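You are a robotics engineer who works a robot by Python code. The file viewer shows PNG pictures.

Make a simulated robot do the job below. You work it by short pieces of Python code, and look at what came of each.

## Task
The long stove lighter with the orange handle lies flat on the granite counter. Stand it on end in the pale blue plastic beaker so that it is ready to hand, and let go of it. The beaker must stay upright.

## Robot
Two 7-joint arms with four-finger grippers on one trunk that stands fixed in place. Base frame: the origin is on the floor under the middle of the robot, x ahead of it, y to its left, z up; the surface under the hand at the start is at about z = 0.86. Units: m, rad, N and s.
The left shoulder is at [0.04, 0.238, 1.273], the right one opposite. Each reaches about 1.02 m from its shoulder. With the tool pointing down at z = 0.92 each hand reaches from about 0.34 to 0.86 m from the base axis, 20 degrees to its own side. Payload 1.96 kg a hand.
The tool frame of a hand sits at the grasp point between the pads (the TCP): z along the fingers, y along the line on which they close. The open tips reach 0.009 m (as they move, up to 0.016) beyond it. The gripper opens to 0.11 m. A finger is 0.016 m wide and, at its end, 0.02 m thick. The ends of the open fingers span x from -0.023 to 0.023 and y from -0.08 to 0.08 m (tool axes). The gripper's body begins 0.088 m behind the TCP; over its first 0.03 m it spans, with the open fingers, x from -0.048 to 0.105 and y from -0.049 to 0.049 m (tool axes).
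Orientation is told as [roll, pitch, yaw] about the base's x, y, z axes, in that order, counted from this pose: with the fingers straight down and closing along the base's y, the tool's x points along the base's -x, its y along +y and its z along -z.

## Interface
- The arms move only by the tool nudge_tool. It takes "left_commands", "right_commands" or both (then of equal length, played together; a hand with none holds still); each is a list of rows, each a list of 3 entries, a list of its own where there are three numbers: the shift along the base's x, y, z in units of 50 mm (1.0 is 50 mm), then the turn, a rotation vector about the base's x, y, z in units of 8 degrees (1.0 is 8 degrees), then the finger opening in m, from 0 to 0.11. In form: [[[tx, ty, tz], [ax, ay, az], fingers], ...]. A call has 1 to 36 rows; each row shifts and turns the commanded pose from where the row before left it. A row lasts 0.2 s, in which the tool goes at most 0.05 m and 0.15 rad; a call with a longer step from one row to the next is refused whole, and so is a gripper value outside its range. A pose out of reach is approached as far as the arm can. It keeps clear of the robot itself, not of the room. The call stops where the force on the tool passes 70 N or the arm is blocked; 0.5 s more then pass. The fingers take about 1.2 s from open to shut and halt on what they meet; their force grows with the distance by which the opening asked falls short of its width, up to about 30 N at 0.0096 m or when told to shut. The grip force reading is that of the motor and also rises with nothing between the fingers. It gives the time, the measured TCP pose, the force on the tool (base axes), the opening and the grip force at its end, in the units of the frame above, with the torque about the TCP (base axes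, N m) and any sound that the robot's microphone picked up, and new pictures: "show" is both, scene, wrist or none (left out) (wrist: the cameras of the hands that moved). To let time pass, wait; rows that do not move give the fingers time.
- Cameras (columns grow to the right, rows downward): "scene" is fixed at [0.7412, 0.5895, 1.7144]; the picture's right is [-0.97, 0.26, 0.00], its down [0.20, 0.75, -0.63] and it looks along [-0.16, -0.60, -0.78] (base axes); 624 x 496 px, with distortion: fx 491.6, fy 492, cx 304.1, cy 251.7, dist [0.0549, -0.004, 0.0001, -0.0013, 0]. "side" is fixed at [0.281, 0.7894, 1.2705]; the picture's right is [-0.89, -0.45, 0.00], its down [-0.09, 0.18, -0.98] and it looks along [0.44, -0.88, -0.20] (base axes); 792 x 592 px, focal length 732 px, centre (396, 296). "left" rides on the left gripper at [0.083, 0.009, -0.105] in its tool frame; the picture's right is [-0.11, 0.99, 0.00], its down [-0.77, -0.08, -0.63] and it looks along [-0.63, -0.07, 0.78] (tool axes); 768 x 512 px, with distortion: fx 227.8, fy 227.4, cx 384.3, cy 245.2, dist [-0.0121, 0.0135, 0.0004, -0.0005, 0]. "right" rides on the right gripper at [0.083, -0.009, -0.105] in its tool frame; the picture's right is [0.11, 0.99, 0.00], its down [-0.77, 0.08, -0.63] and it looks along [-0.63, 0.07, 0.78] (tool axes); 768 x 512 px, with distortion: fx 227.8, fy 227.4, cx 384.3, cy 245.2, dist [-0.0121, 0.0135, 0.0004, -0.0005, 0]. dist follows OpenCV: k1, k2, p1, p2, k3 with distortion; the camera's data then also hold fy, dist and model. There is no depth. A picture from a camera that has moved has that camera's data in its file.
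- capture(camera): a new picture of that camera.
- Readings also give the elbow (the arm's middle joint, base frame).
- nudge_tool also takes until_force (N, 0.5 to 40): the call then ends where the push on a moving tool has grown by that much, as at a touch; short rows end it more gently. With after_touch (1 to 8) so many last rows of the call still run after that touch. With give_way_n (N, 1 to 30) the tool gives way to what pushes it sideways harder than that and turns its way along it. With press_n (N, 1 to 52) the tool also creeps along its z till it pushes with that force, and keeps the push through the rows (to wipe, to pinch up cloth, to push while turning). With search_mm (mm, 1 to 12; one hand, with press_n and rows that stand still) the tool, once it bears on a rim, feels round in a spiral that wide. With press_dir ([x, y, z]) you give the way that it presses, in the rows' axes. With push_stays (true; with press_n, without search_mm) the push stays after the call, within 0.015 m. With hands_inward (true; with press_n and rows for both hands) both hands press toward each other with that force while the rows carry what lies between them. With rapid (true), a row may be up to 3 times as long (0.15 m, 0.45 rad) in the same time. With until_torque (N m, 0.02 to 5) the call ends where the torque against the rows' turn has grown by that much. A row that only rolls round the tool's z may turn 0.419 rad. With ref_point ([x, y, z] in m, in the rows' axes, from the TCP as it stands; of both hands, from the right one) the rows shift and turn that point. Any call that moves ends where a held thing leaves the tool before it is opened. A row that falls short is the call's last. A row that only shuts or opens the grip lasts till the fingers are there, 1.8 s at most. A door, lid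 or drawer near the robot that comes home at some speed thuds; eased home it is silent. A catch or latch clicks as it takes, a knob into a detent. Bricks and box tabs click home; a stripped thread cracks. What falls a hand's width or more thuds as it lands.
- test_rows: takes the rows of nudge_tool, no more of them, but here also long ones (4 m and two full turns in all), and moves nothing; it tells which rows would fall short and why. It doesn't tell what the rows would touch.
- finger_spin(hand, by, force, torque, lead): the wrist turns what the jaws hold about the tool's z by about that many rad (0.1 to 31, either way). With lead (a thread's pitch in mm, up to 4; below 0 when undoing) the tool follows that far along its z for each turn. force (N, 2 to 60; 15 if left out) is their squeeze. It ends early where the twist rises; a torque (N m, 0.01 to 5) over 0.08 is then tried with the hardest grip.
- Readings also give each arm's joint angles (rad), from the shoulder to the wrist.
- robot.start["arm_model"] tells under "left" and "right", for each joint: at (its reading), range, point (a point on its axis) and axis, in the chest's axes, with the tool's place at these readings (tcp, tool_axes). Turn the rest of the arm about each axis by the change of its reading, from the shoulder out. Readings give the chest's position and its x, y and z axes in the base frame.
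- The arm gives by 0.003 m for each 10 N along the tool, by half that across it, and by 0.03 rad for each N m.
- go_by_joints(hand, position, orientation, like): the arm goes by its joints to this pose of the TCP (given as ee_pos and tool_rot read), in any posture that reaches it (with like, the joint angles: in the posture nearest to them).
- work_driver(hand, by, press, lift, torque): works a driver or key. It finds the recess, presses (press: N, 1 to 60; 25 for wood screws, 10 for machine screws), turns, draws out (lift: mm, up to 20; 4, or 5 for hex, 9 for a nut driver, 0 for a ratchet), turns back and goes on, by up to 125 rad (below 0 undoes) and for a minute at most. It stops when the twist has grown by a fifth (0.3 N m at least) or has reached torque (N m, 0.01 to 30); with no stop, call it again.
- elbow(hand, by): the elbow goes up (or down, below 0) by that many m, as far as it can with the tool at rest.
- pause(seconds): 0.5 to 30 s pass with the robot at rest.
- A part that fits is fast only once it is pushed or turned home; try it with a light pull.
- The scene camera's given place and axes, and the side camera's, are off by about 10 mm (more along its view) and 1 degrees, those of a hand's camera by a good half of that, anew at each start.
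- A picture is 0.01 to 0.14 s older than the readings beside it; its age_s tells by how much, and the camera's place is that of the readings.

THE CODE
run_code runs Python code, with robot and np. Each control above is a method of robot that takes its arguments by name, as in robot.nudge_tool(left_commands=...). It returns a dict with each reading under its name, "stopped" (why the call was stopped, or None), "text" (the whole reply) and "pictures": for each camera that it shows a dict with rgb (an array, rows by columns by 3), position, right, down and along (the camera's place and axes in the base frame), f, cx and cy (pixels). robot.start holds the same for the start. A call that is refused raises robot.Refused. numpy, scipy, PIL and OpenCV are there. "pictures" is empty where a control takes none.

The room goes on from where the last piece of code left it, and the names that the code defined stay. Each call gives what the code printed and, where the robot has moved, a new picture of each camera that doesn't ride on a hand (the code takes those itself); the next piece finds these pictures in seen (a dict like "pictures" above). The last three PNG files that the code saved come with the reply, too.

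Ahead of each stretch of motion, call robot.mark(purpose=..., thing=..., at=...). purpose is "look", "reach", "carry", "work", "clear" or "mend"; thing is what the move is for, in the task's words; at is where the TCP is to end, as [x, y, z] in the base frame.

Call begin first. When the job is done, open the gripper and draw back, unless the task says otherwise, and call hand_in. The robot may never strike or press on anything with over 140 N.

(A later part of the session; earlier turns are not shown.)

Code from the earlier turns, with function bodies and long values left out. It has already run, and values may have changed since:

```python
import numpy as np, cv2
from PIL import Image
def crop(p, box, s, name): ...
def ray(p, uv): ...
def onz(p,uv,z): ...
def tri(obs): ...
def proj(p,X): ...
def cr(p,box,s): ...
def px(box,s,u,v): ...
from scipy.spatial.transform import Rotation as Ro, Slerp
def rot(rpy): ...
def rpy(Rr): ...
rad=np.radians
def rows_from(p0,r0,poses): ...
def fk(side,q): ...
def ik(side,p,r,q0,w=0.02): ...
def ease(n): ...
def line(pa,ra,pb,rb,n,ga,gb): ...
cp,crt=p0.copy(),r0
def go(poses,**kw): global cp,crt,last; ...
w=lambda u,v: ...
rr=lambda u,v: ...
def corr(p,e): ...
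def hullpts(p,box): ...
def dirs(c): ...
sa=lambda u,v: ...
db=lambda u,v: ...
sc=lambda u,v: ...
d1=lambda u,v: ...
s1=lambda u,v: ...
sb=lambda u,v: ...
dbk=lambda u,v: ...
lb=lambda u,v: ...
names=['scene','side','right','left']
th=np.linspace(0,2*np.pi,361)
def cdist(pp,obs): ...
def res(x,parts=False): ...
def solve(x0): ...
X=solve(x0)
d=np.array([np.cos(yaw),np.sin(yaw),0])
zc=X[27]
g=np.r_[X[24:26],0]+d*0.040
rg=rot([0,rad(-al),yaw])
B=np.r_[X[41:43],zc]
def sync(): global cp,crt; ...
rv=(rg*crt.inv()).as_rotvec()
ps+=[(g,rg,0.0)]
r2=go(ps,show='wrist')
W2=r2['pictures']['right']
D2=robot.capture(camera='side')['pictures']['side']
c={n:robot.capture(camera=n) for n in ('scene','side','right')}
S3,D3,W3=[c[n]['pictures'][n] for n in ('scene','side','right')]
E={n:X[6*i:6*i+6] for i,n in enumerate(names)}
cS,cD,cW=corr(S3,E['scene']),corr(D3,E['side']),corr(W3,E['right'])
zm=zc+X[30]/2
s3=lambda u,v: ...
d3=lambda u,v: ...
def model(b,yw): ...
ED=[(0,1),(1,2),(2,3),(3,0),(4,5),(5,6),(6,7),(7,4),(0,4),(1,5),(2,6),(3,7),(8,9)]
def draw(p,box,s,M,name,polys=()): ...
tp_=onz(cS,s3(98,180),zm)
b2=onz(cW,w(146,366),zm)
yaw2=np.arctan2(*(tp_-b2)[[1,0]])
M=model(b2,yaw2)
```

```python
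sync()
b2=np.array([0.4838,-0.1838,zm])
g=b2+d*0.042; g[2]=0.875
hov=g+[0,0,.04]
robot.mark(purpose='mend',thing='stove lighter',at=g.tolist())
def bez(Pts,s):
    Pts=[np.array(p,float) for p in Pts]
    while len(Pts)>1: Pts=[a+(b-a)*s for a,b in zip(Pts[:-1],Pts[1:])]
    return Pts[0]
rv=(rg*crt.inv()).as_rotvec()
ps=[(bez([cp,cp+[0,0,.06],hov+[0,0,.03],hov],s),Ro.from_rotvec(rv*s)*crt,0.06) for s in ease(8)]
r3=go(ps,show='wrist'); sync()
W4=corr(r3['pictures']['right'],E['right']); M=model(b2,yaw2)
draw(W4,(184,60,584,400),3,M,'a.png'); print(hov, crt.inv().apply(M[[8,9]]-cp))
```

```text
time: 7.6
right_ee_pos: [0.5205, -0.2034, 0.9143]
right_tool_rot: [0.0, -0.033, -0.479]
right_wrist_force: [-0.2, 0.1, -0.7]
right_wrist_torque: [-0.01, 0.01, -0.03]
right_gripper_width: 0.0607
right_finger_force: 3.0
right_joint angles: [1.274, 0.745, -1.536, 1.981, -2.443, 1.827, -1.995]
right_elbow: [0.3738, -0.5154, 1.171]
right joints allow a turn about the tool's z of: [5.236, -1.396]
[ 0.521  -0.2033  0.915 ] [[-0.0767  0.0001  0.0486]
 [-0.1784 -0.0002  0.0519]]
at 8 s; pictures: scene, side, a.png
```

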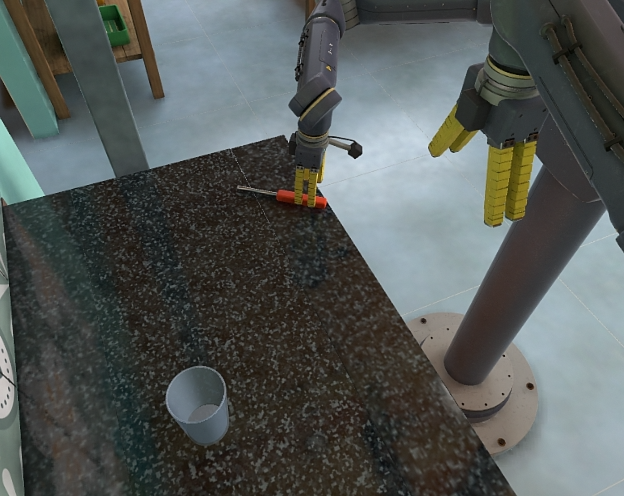

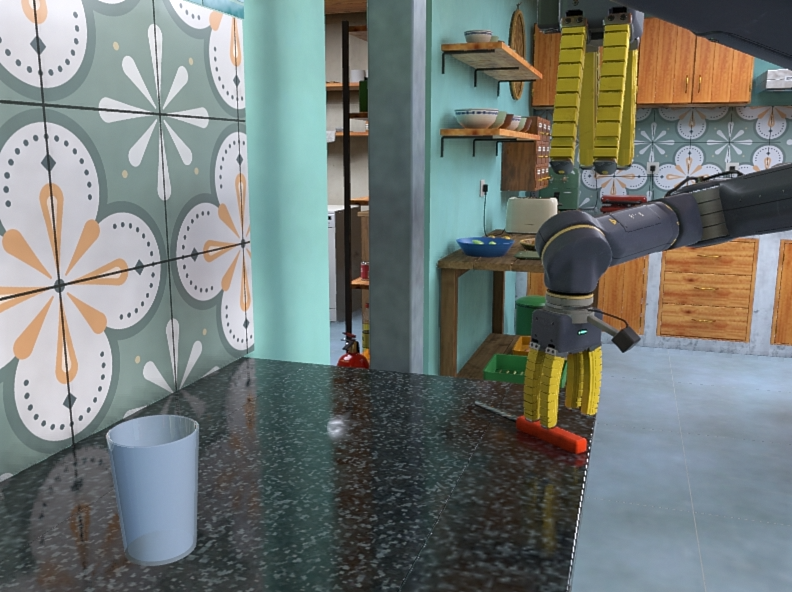

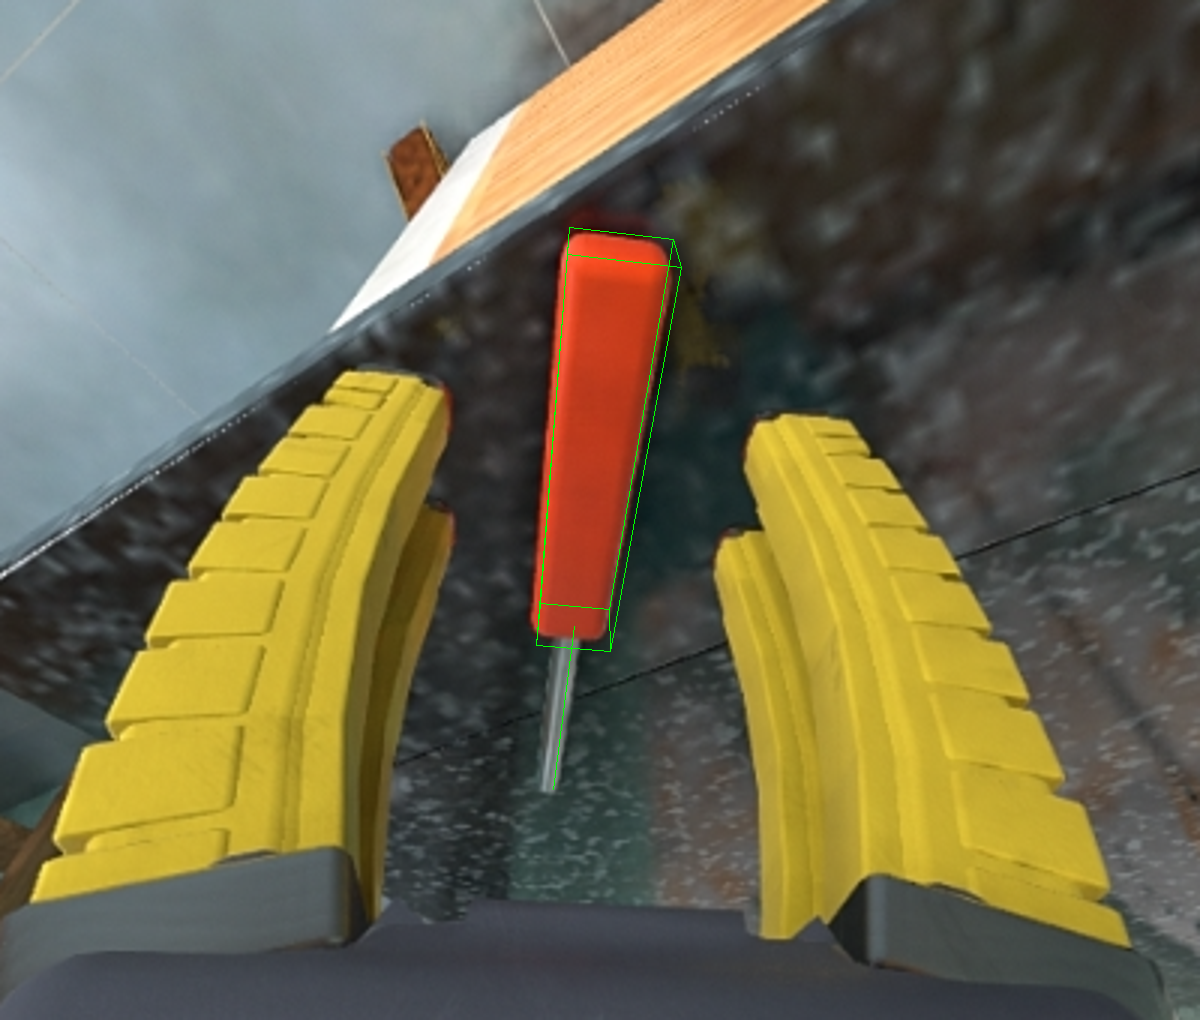

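```python
nn=np.array([-d[1],d[0],0])
g=g-nn*0.002; g[2]=0.8748
robot.mark(purpose='reach',thing='stove lighter',at=g.tolist())
ps=line(cp,crt,g,rg,5,.06,.055)+[(g,rg,0.0),(g,rg,0.0)]
r4=go(ps,show='wrist'); sync()
W5=corr(r4['pictures']['right'],E['right']); M=model(b2-nn*.002,yaw2)
draw(W5,(184,60,584,400),3,M,'a.png')
D5=corr(robot.capture(camera='side')['pictures']['side'],E['side']); draw(D5,(460,370,620,480),6,M,'b.png')
```

```text
time: 9.9
right_ee_pos: [0.5205, -0.2046, 0.876]
right_tool_rot: [0.001, -0.033, -0.488]
right_wrist_force: [0.1, 0.6, 0.9]
right_wrist_torque: [0.0, 0.04, 0.01]
right_gripper_width: 0.032
right_finger_force: 4.3
right_joint angles: [1.216, 0.737, -1.557, 1.943, -2.477, 1.763, -1.974]
right_elbow: [0.3651, -0.5101, 1.1502]
right joints allow a turn about the tool's z of: [5.236, -1.396]
stopped in row 6 (right hand): the held thing left the tool; the commanded pose is now the measured one
at 10 s; pictures: scene, side, a.png, b.png
```

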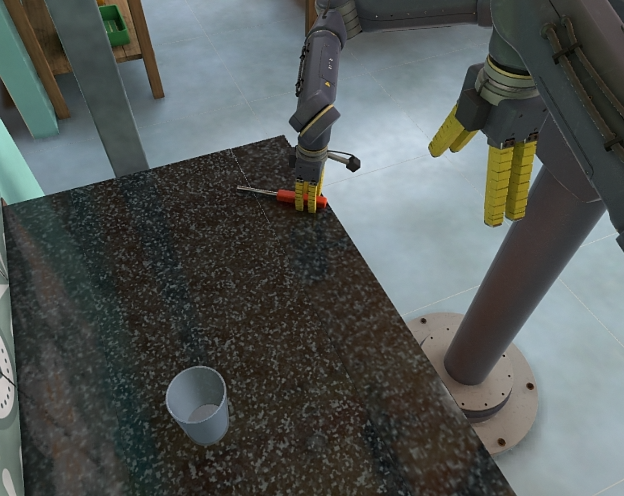

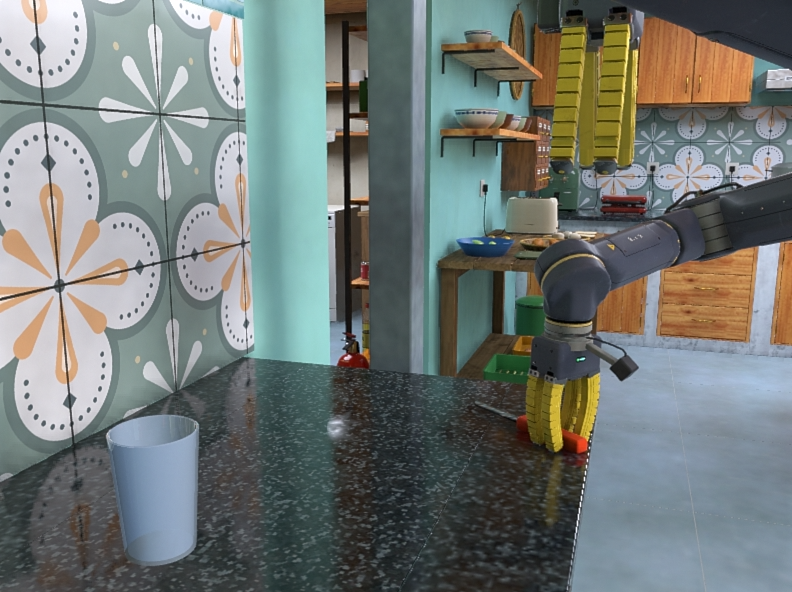

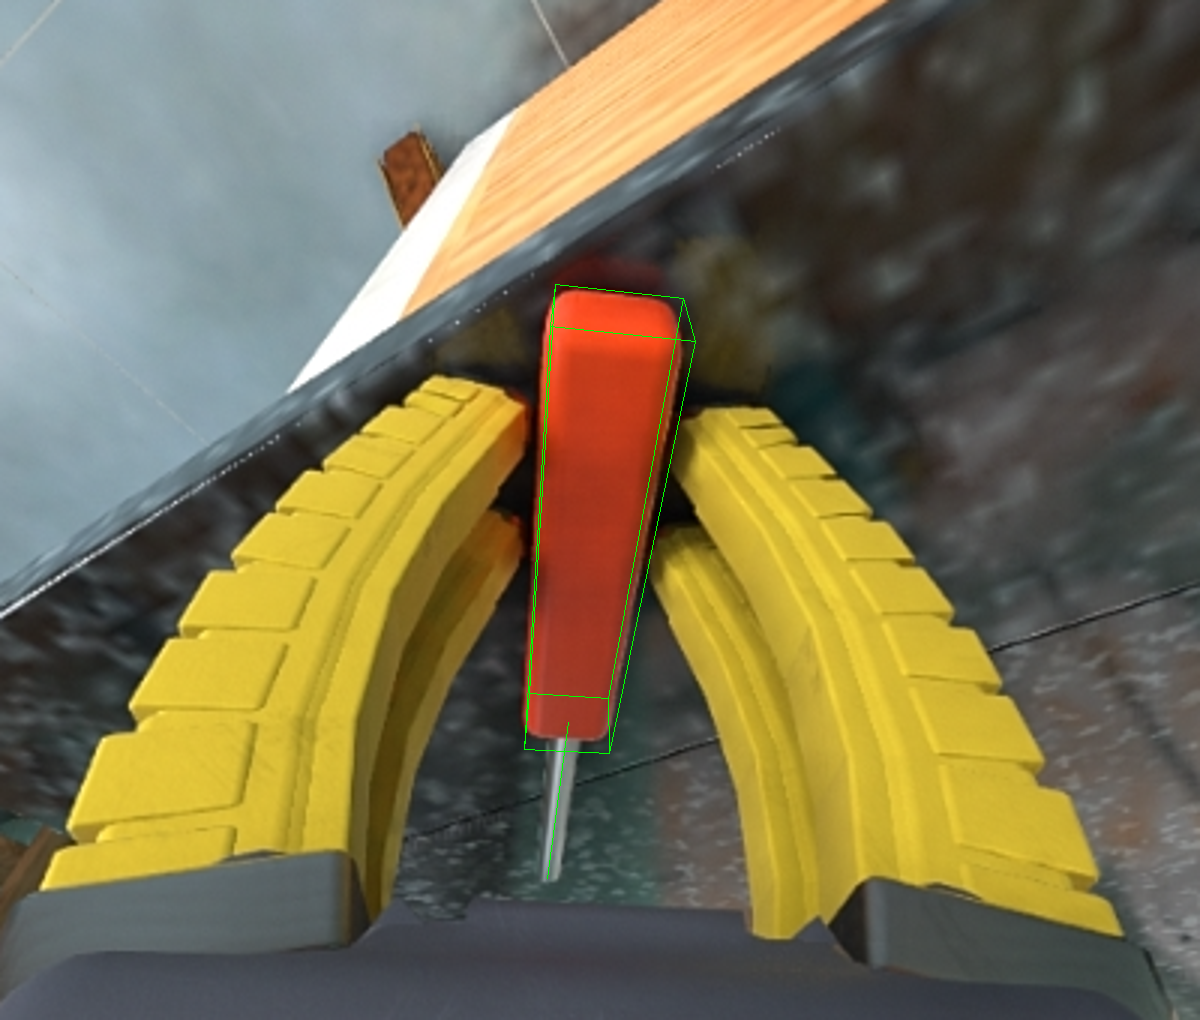

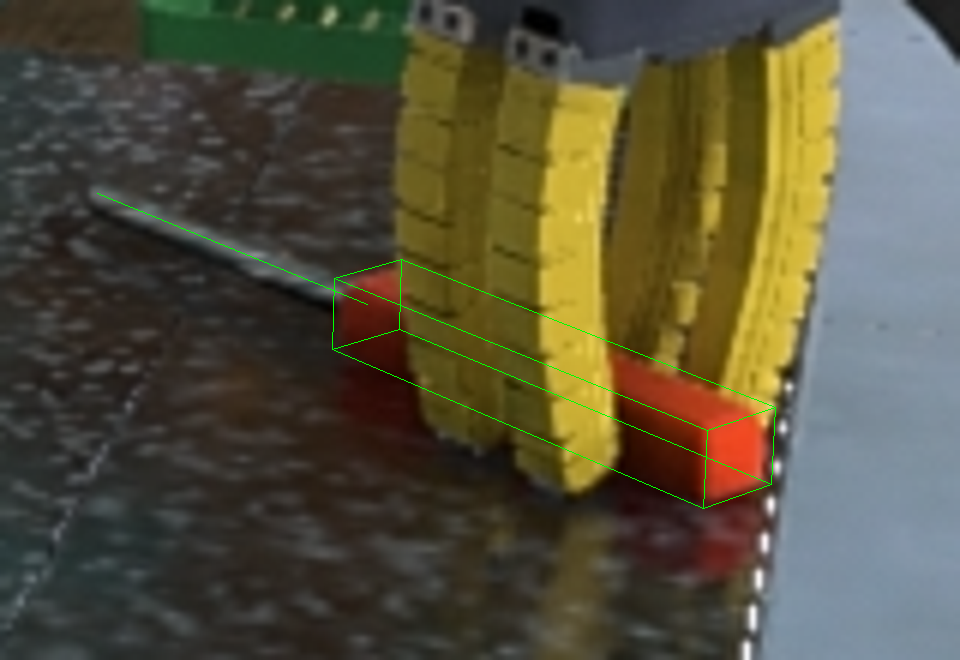

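```python
r5=go([(cp,crt,0.0)],show='wrist'); sync()
W5=corr(r5['pictures']['right'],E['right'])
draw(W5,(184,60,584,400),3,M,'a.png')
Mt=crt.inv().apply(M-cp); print(Mt[:4].mean(0),Mt[8:])
```

```text
time: 10.4
right_ee_pos: [0.5202, -0.205, 0.8769]
right_tool_rot: [0.001, -0.033, -0.488]
right_wrist_force: [0.5, -0.6, 2.6]
right_mean force: [0.08, -0.65, 1.48]
right_wrist_torque: [-0.04, 0.0, 0.0]
right_gripper_width: 0.0207
right_finger_force: 30.4
right_joint angles: [1.216, 0.737, -1.555, 1.944, -2.477, 1.763, -1.974]
right_elbow: [0.3651, -0.5101, 1.1502]
right joints allow a turn about the tool's z of: [5.236, -1.396]
[ 0.0423 -0.0003  0.0072] [[-0.0774  0.0004  0.0112]
 [-0.1792  0.001   0.0145]]
at 10 s; pictures: scene, side, a.png
```

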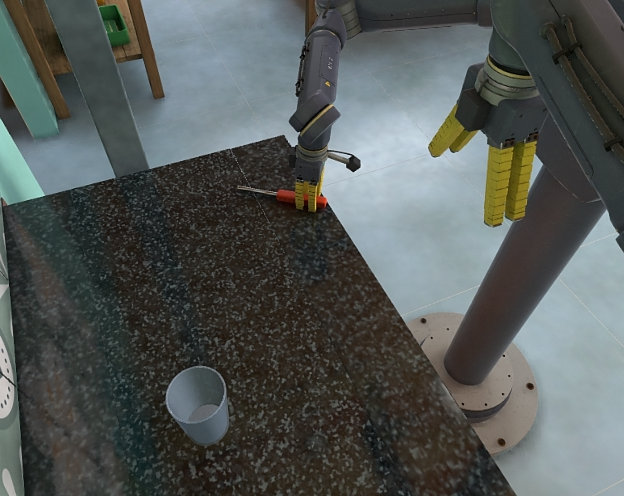

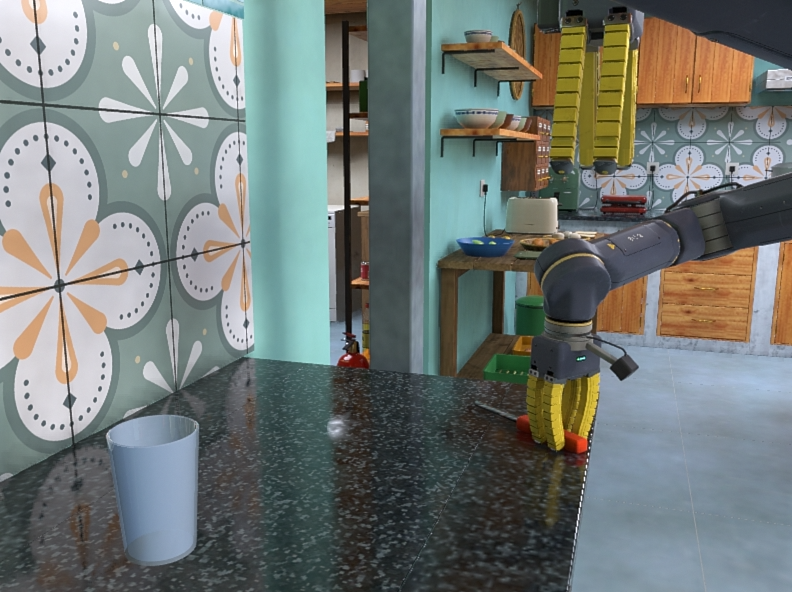

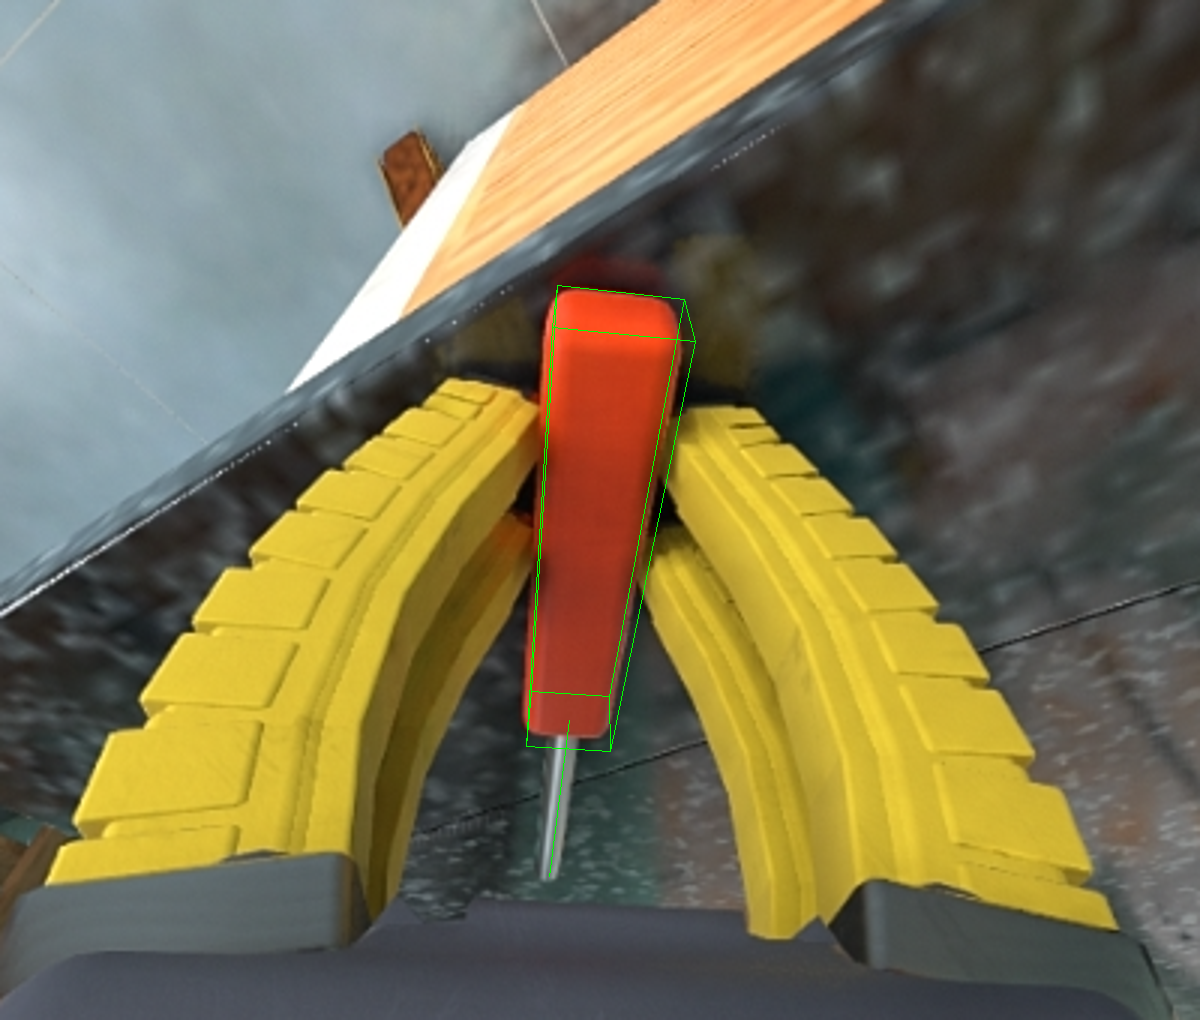

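```python
h=59; hv=np.array([np.cos(rad(h)),np.sin(rad(h)),0]); lv=np.array([-hv[1],hv[0],0])
rf=rot([0,rad(90-1.9),rad(h-180)])
tipT=Mt[9]; zr=zc+X[43]
above=np.r_[B[:2],zr+0.035]-rf.apply(tipT); print(above)
rv=(rf*crt.inv()).as_rotvec(); print(np.degrees(np.linalg.norm(rv)))
n=26; ps=[]
for i,u in enumerate(np.linspace(0,1,n+1)[1:]):
    s=3*u*u-2*u**3
    k=np.clip((u-0.12)/0.86,0,1); k=0.6*(3*k*k-2*k**3)+0.4*k
    p=bez([cp,cp+[0.01,0,.24],above-hv*.2+[0,0,.04],above],s)
    ps.append((p,Ro.from_rotvec(rv*k)*crt,0.0))
rows=rows_from(cp,crt,ps)
q=np.array(last['right_joint angles'])
for (p,r,_),row in zip(ps,rows):
    t=p+r.apply(tipT); q,e=ik('right',p,r,q)
    print(p.round(3),t.round(3),round(np.linalg.norm(t[:2]-B[:2]),3),round(np.linalg.norm(row[0])*.05,3),round(np.linalg.norm(row[1])*rad(8),3),q.round(2))
print(robot.test_rows(right_commands=rows)['text'])
```

```text
[0.816  0.2571 1.2041]
121.73253461790189
[ 0.52  -0.205  0.88 ] [ 0.679 -0.288  0.871] 0.57 0.003 0.0 [ 1.22  0.74 -1.55  1.94 -2.47  1.77 -1.98]
[ 0.521 -0.205  0.889] [ 0.68  -0.288  0.88 ] 0.57 0.009 0.0 [ 1.24  0.74 -1.55  1.95 -2.46  1.78 -1.98]
[ 0.522 -0.204  0.903] [ 0.681 -0.287  0.894] 0.569 0.014 0.0 [ 1.26  0.74 -1.54  1.96 -2.45  1.8  -1.98]
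[ 0.524 -0.202  0.921] [ 0.681 -0.288  0.909] 0.57 0.019 0.039 [ 1.27  0.75 -1.51  1.97 -2.41  1.81 -1.98]
[ 0.528 -0.197  0.943] [ 0.682 -0.288  0.925] 0.57 0.023 0.058 [ 1.29  0.76 -1.47  1.96 -2.35  1.82 -1.97]
[ 0.533 -0.19   0.968] [ 0.683 -0.286  0.942] 0.567 0.026 0.07 [ 1.3   0.76 -1.41  1.95 -2.29  1.83 -1.96]
[ 0.541 -0.18   0.994] [ 0.685 -0.281  0.959] 0.562 0.029 0.082 [ 1.3   0.76 -1.35  1.93 -2.23  1.83 -1.93]
[ 0.55  -0.165  1.022] [ 0.688 -0.271  0.976] 0.552 0.032 0.092 [ 1.31  0.74 -1.29  1.9  -2.17  1.83 -1.9 ]
[ 0.563 -0.147  1.049] [ 0.693 -0.257  0.992] 0.537 0.035 0.1 [ 1.31  0.71 -1.22  1.86 -2.11  1.82 -1.86]
[ 0.577 -0.125  1.076] [ 0.699 -0.238  1.007] 0.516 0.038 0.108 [ 1.31  0.68 -1.16  1.81 -2.07  1.81 -1.8 ]
[ 0.594 -0.099  1.101] [ 0.707 -0.213  1.019] 0.49 0.04 0.114 [ 1.3   0.63 -1.09  1.75 -2.03  1.79 -1.73]
[ 0.613 -0.07   1.124] [ 0.715 -0.183  1.029] 0.459 0.042 0.118 [ 1.29  0.57 -1.03  1.69 -2.01  1.75 -1.65]
[ 0.633 -0.038  1.145] [ 0.725 -0.149  1.037] 0.424 0.043 0.121 [ 1.28  0.5  -0.97  1.62 -2.    1.7  -1.57]
[ 0.654 -0.005  1.164] [ 0.735 -0.111  1.043] 0.384 0.043 0.123 [ 1.27  0.43 -0.92  1.55 -2.    1.64 -1.49]
[0.676 0.029 1.179] [ 0.746 -0.07   1.046] 0.342 0.043 0.123 [ 1.25  0.35 -0.87  1.49 -2.01  1.57 -1.4 ]
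[0.697 0.063 1.191] [ 0.757 -0.027  1.047] 0.298 0.042 0.122 [ 1.23  0.28 -0.82  1.42 -2.03  1.5  -1.32]
[0.718 0.096 1.2  ] [0.767 0.016 1.047] 0.254 0.04 0.12 [ 1.21  0.2  -0.77  1.36 -2.06  1.41 -1.24]
[0.737 0.127 1.206] [0.777 0.058 1.045] 0.21 0.037 0.116 [ 1.19  0.12 -0.73  1.3  -2.09  1.32 -1.17]
[0.755 0.156 1.21 ] [0.787 0.099 1.043] 0.168 0.034 0.111 [ 1.17  0.05 -0.69  1.24 -2.12  1.22 -1.11]
[0.771 0.182 1.211] [0.796 0.137 1.039] 0.13 0.03 0.105 [ 1.15 -0.02 -0.65  1.18 -2.14  1.13 -1.06]
[0.784 0.204 1.211] [0.804 0.171 1.035] 0.095 0.026 0.097 [ 1.13 -0.08 -0.61  1.12 -2.16  1.04 -1.01]
[0.795 0.223 1.21 ] [0.81  0.201 1.032] 0.064 0.022 0.088 [ 1.11 -0.14 -0.57  1.07 -2.18  0.95 -0.98]
[0.804 0.238 1.208] [0.815 0.226 1.029] 0.039 0.017 0.077 [ 1.1  -0.18 -0.53  1.03 -2.19  0.87 -0.95]
[0.811 0.248 1.206] [0.819 0.245 1.026] 0.019 0.013 0.066 [ 1.08 -0.22 -0.5   0.99 -2.2   0.81 -0.92]
[0.815 0.255 1.205] [0.821 0.259 1.025] 0.005 0.008 0.052 [ 1.07 -0.25 -0.48  0.98 -2.21  0.76 -0.9 ]
[0.816 0.257 1.204] [0.821 0.264 1.025] 0.0 0.003 0.02 [ 1.07 -0.26 -0.47  0.97 -2.22  0.74 -0.89]
every row is in reach
at 10 s; pictures: scene, side
```

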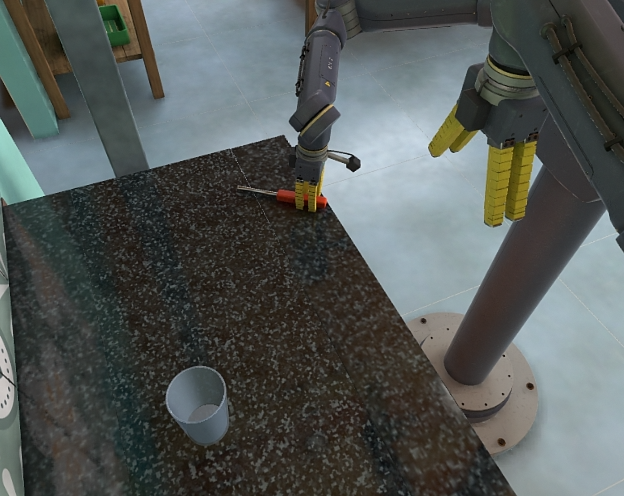

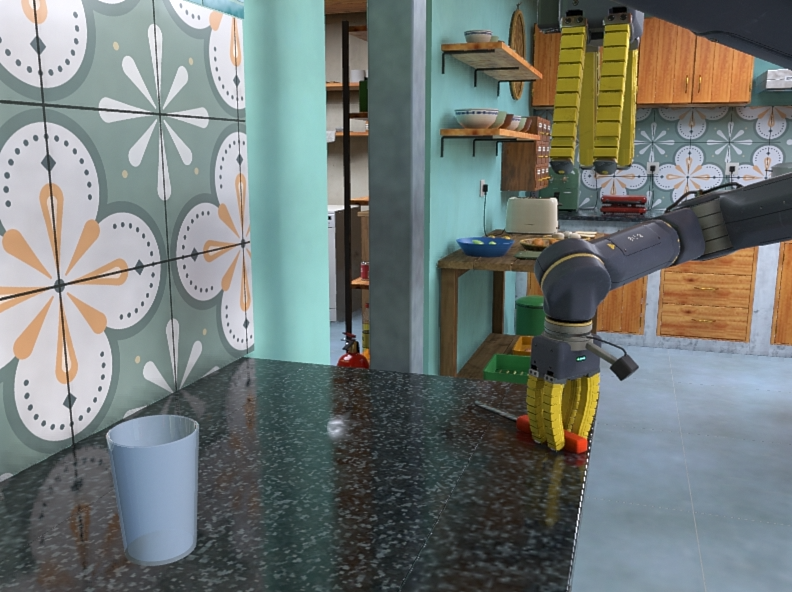

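```python
robot.mark(purpose='carry',thing='stove lighter',at=above.tolist())
r6=go(ps,show='both'); sync()
def circ3(c,R_,z): return np.c_[c[0]+R_*np.cos(th),c[1]+R_*np.sin(th),np.full(361,z)]
def look(sbox=(120,260,280,460),dbox=(60,170,300,590)):
    global rawS,rawD,rawW,cS,cD,cW
    rawS,rawD,rawW=[robot.capture(camera=n)['pictures'][n] for n in ('scene','side','right')]
    cS,cD,cW=corr(rawS,E['scene']),corr(rawD,E['side']),corr(rawW,E['right'])
    M=cp+crt.apply(Mt); pol=[circ3(B,X[44],zr),circ3(B,X[45],zc)]
    draw(cS,sbox,5,M,'a.png',pol);draw(cD,dbox,3,M,'b.png',pol);draw(cW,(234,130,534,400),4,M,'c.png',pol)
look()
```

```text
time: 16.0
right_ee_pos: [0.8158, 0.2567, 1.2008]
right_tool_rot: [0.162, 1.538, -1.953]
right_wrist_force: [0.1, 0.3, 0.1]
right_wrist_torque: [-0.02, 0.01, -0.02]
right_gripper_width: 0.0202
right_finger_force: 32.0
right_joint angles: [1.061, -0.251, -0.483, 0.981, -2.217, 0.728, -0.881]
right_elbow: [0.4246, -0.1127, 1.0906]
right joints allow a turn about the tool's z of: [0.873, -2.443]
at 16 s; pictures: scene, side, a.png, b.png, c.png
```

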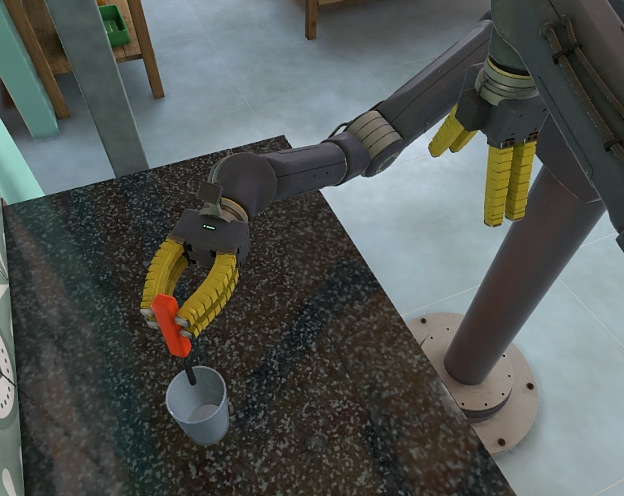

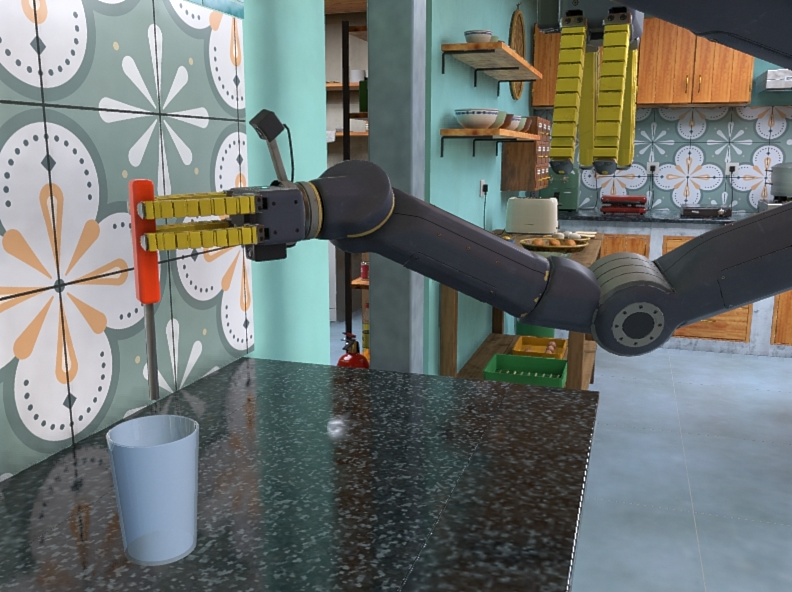

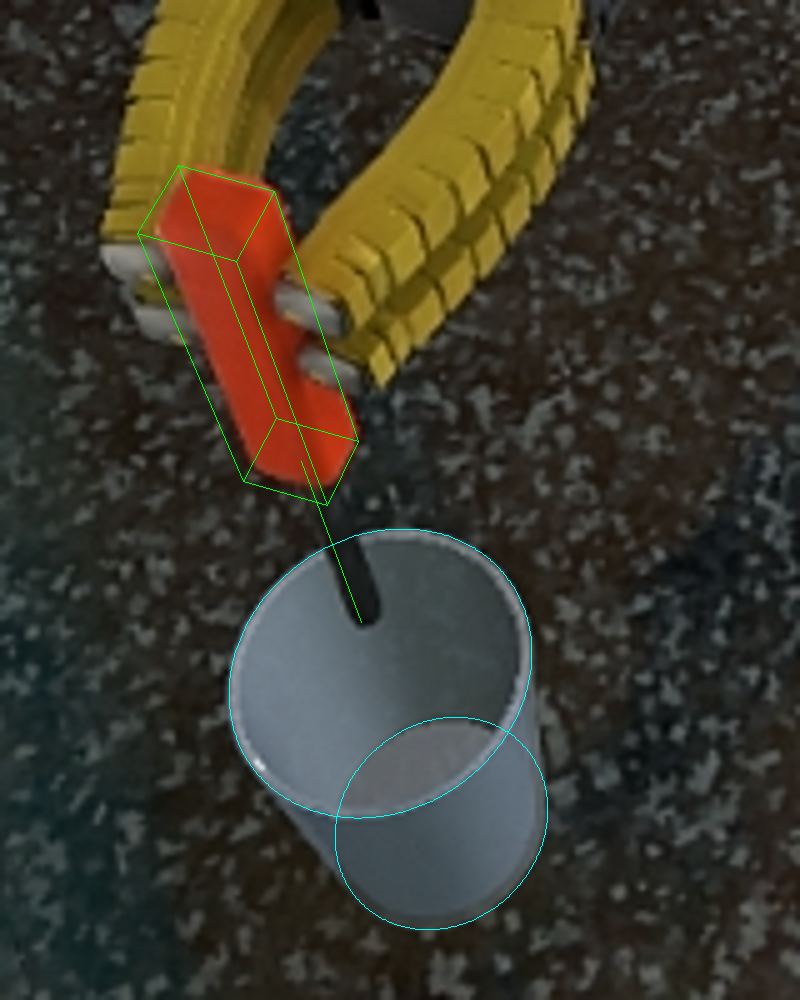

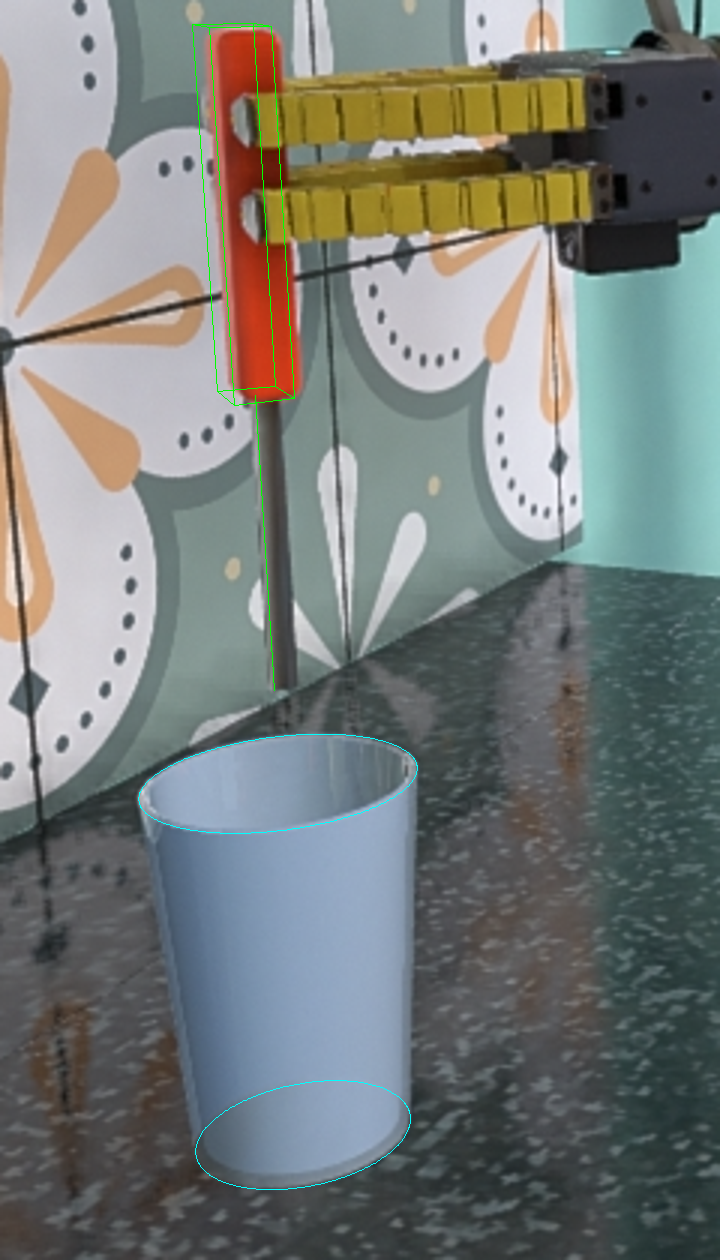

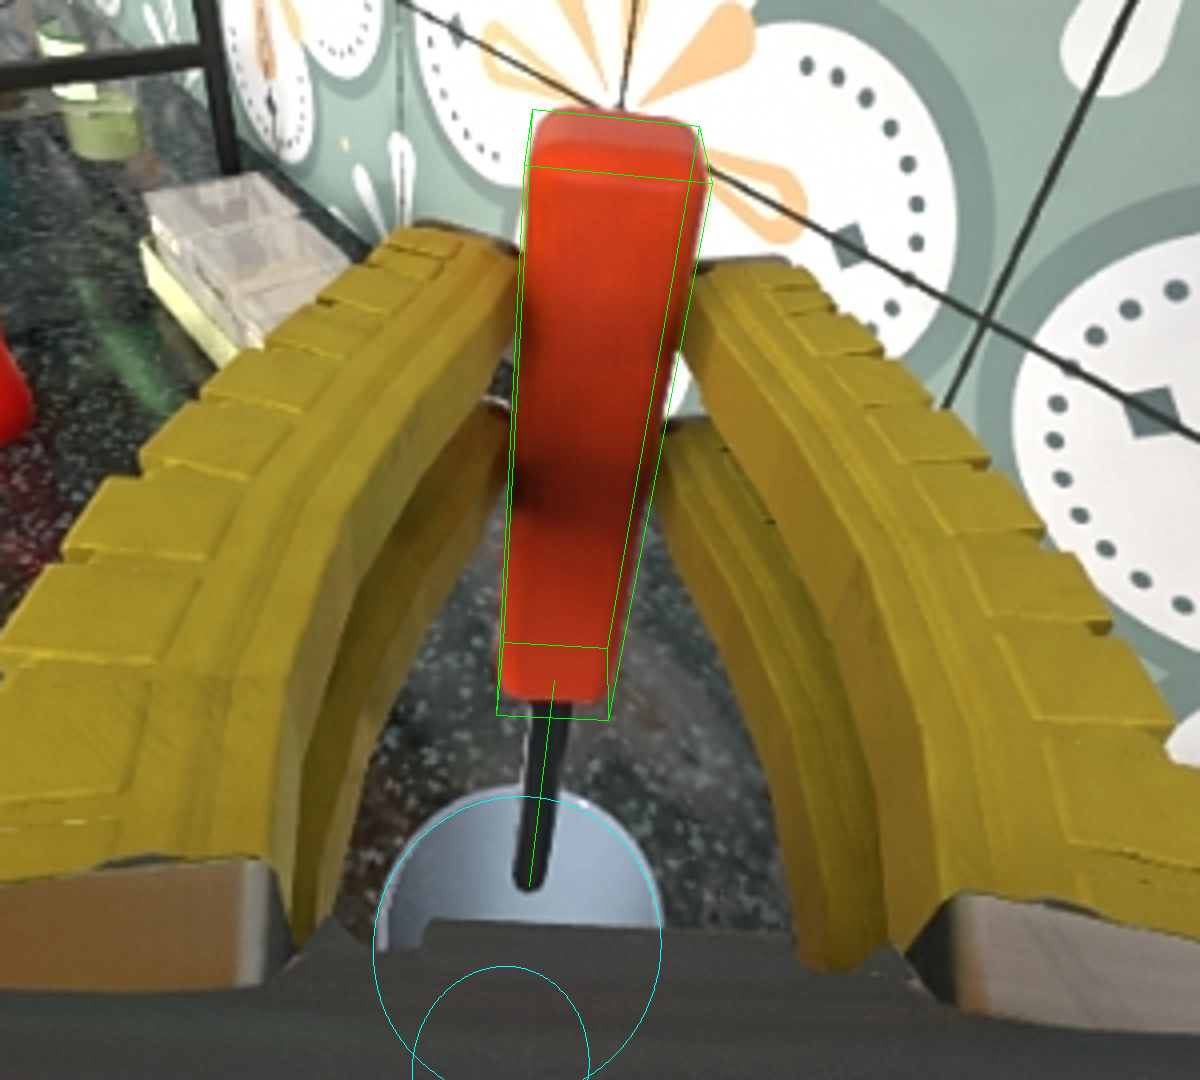

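```python
Mt=Mt+np.array([0,0,-0.003]); tipT=Mt[9]
axT=Mt[:4].mean(0)-Mt[9]; axT/=np.linalg.norm(axT)
def pose_for(tipW,lean,rbase):
    a=np.cos(rad(lean))*np.array([0,0,1.])+np.sin(rad(lean))*lv
    c=rbase.apply(axT); v=np.cross(c,a); s=np.linalg.norm(v)
    r=Ro.from_rotvec(v/max(s,1e-9)*np.arcsin(s))*rbase
    return tipW-r.apply(tipT), r
t0=cp+crt.apply(tipT); print(t0,crt.apply(axT))
t1=B-lv*0.002+[0,0,0.013]
ps=[]
for s in ease(11):
    p,r=pose_for(t0+(t1-t0)*s,12.0*s,crt); ps.append((p,r,0.0))
print(ps[-1][0]); t=robot.test_rows(right_commands=rows_from(cp,crt,ps))['text']; print(t)
if t.startswith('every'):
    robot.mark(purpose='carry',thing='stove lighter',at=ps[-1][0].tolist())
    r7=go(ps); sync(); look((140,310,290,460),(70,320,290,590))
    print(cp+crt.apply(tipT)-B,crt.apply(axT))
```

```text
[0.8204 0.2606 1.0214] [-0.01    0.0053  0.9999]
[0.7882 0.2773 1.0474]
every row is in reach
time: 18.4
right_ee_pos: [0.7887, 0.2774, 1.0495]
right_tool_rot: [1.413, 1.373, -0.704]
right_wrist_force: [-0.1, 0.5, 0.4]
right_wrist_torque: [0.0, 0.01, 0.01]
right_gripper_width: 0.0202
right_finger_force: 32.1
right_joint angles: [0.867, -0.279, -0.518, 0.887, -1.93, 0.564, -1.429]
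right_elbow: [0.3792, -0.1023, 1.0237]
right joints allow a turn about the tool's z of: [0.349, -1.571]
[0.0011 0.     0.0148] [-0.172   0.102   0.9798]
at 18 s; pictures: scene, side, a.png, b.png, c.png
```

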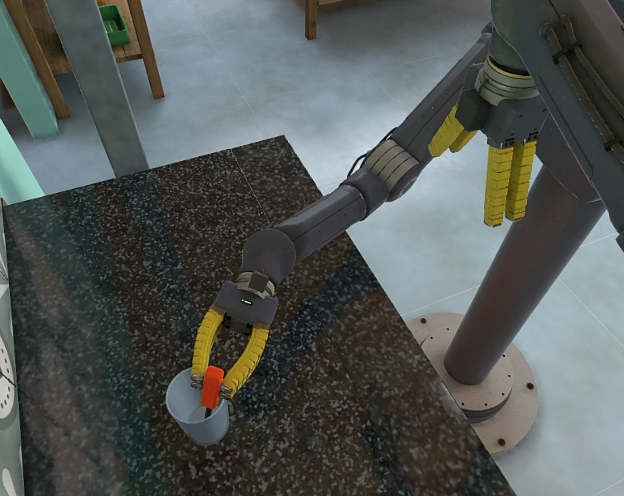

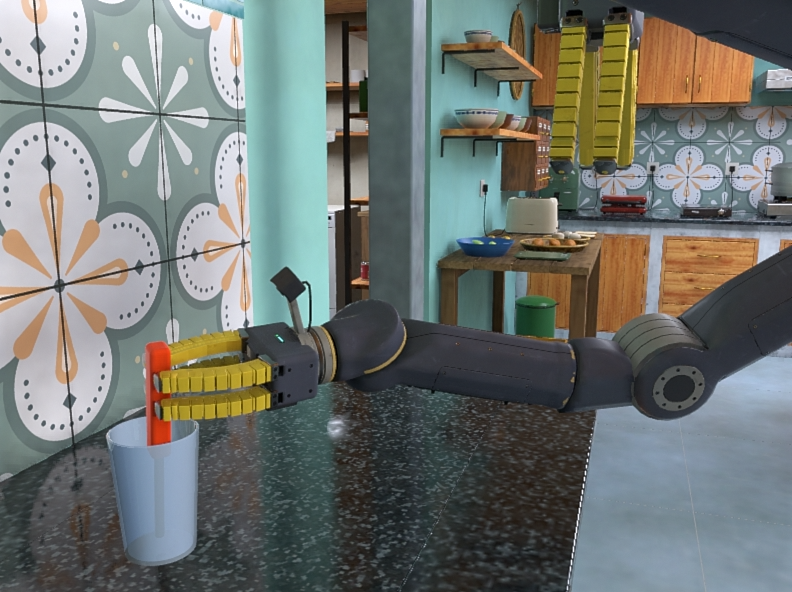

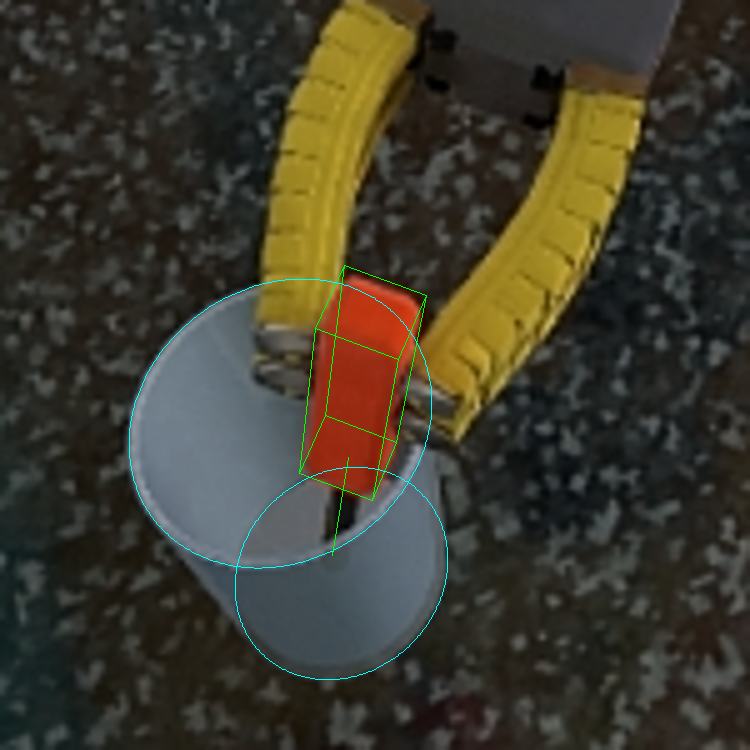

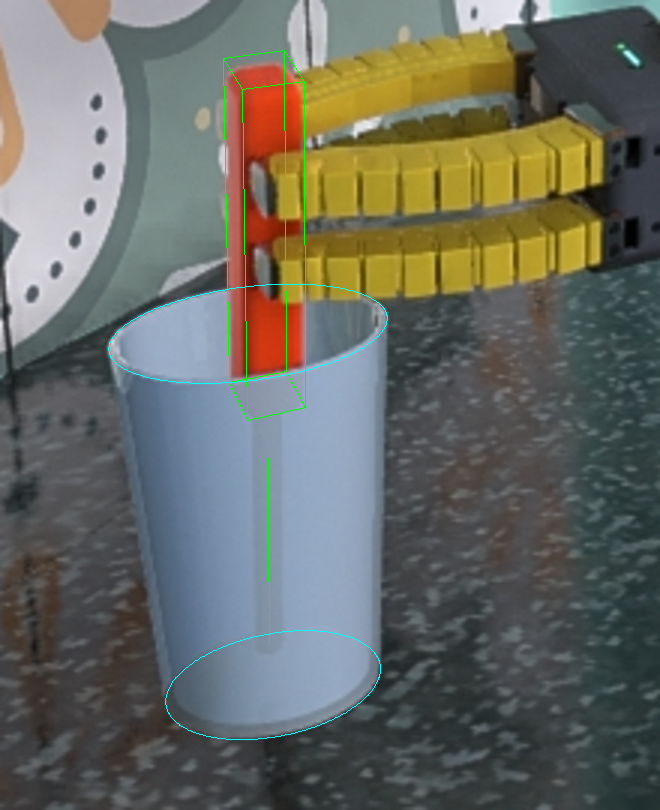

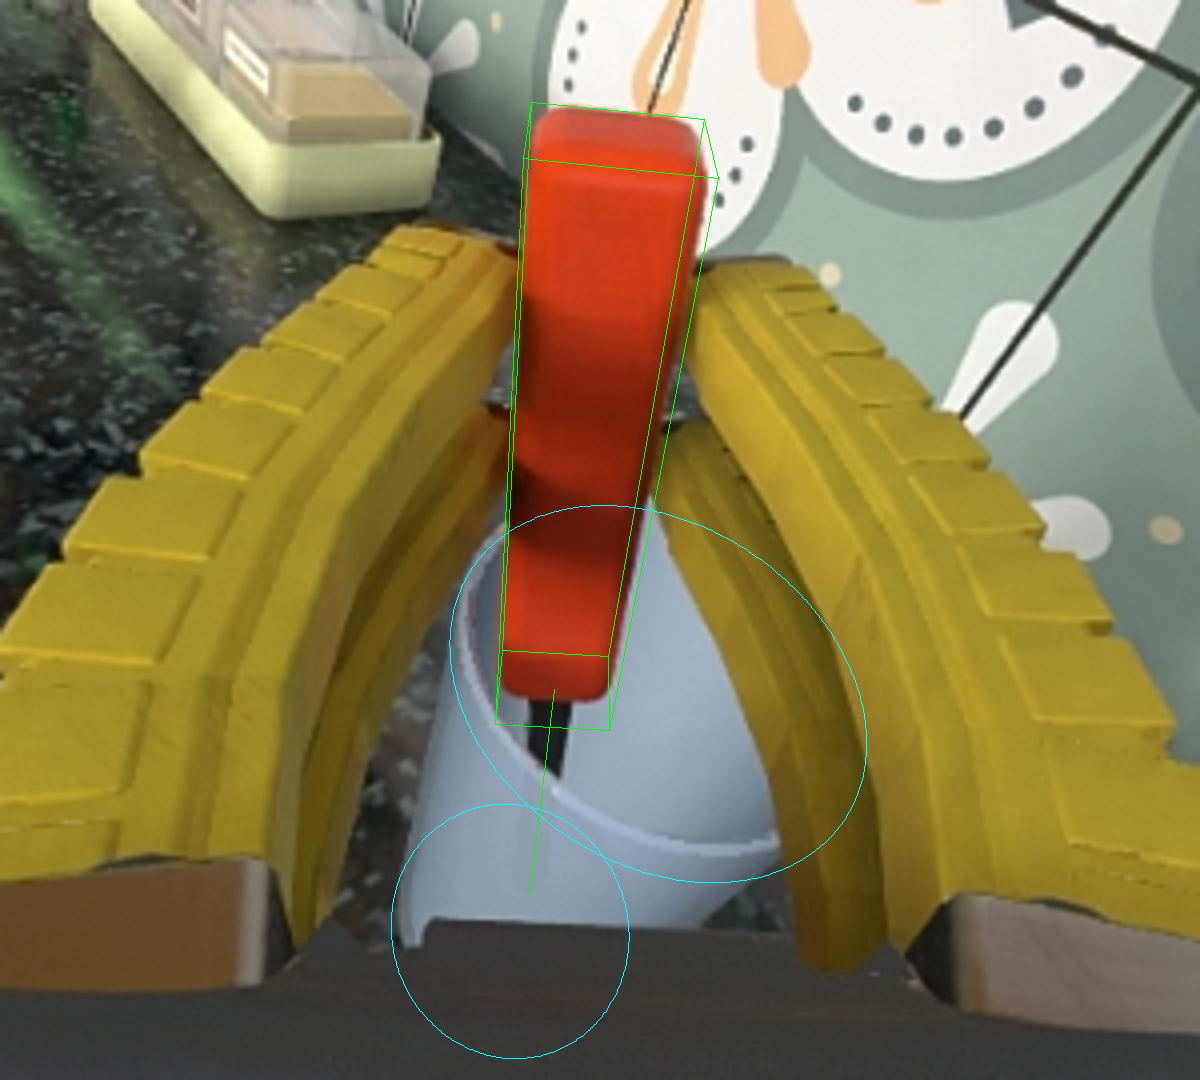

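```python
t0=cp+crt.apply(tipT); l0=np.degrees(np.arccos(crt.apply(axT)[2])); print(l0)
ps=[]
for i,dz in enumerate([.002,.004,.0055,.007,.0085,.010,.0115,.013]):
    k=min(1,(i+1)/3)
    p,r=pose_for(t0-[0,0,dz],l0+(13.3-l0)*k,crt); ps.append((p,r,0.0))
robot.mark(purpose='carry',thing='stove lighter',at=ps[4][0].tolist())
r8=go(ps,until_force=2.0); sync(); look((140,310,290,460),(70,320,290,590))
print(cp+crt.apply(tipT)-B,crt.apply(axT))
```

```text
11.534616320609356
time: 20.5
right_ee_pos: [0.7833, 0.2797, 1.0386]
right_tool_rot: [1.453, 1.341, -0.666]
right_wrist_force: [-0.6, -0.4, 0.6]
right_wrist_torque: [-0.03, 0.0, -0.02]
right_gripper_width: 0.0202
right_finger_force: 32.0
right_joint angles: [0.85, -0.281, -0.524, 0.887, -1.904, 0.548, -1.491]
right_elbow: [0.3752, -0.1006, 1.0155]
right joints allow a turn about the tool's z of: [0.524, -1.571]
stopped in row 8 (right hand): the force on the tool changed by as much as was asked; the commanded pose now lies on the row's line, as far along as the tool got
[ 0.0009 -0.0001  0.0052] [-0.2013  0.1156  0.9727]
at 21 s; pictures: scene, side, a.png, b.png, c.png
```

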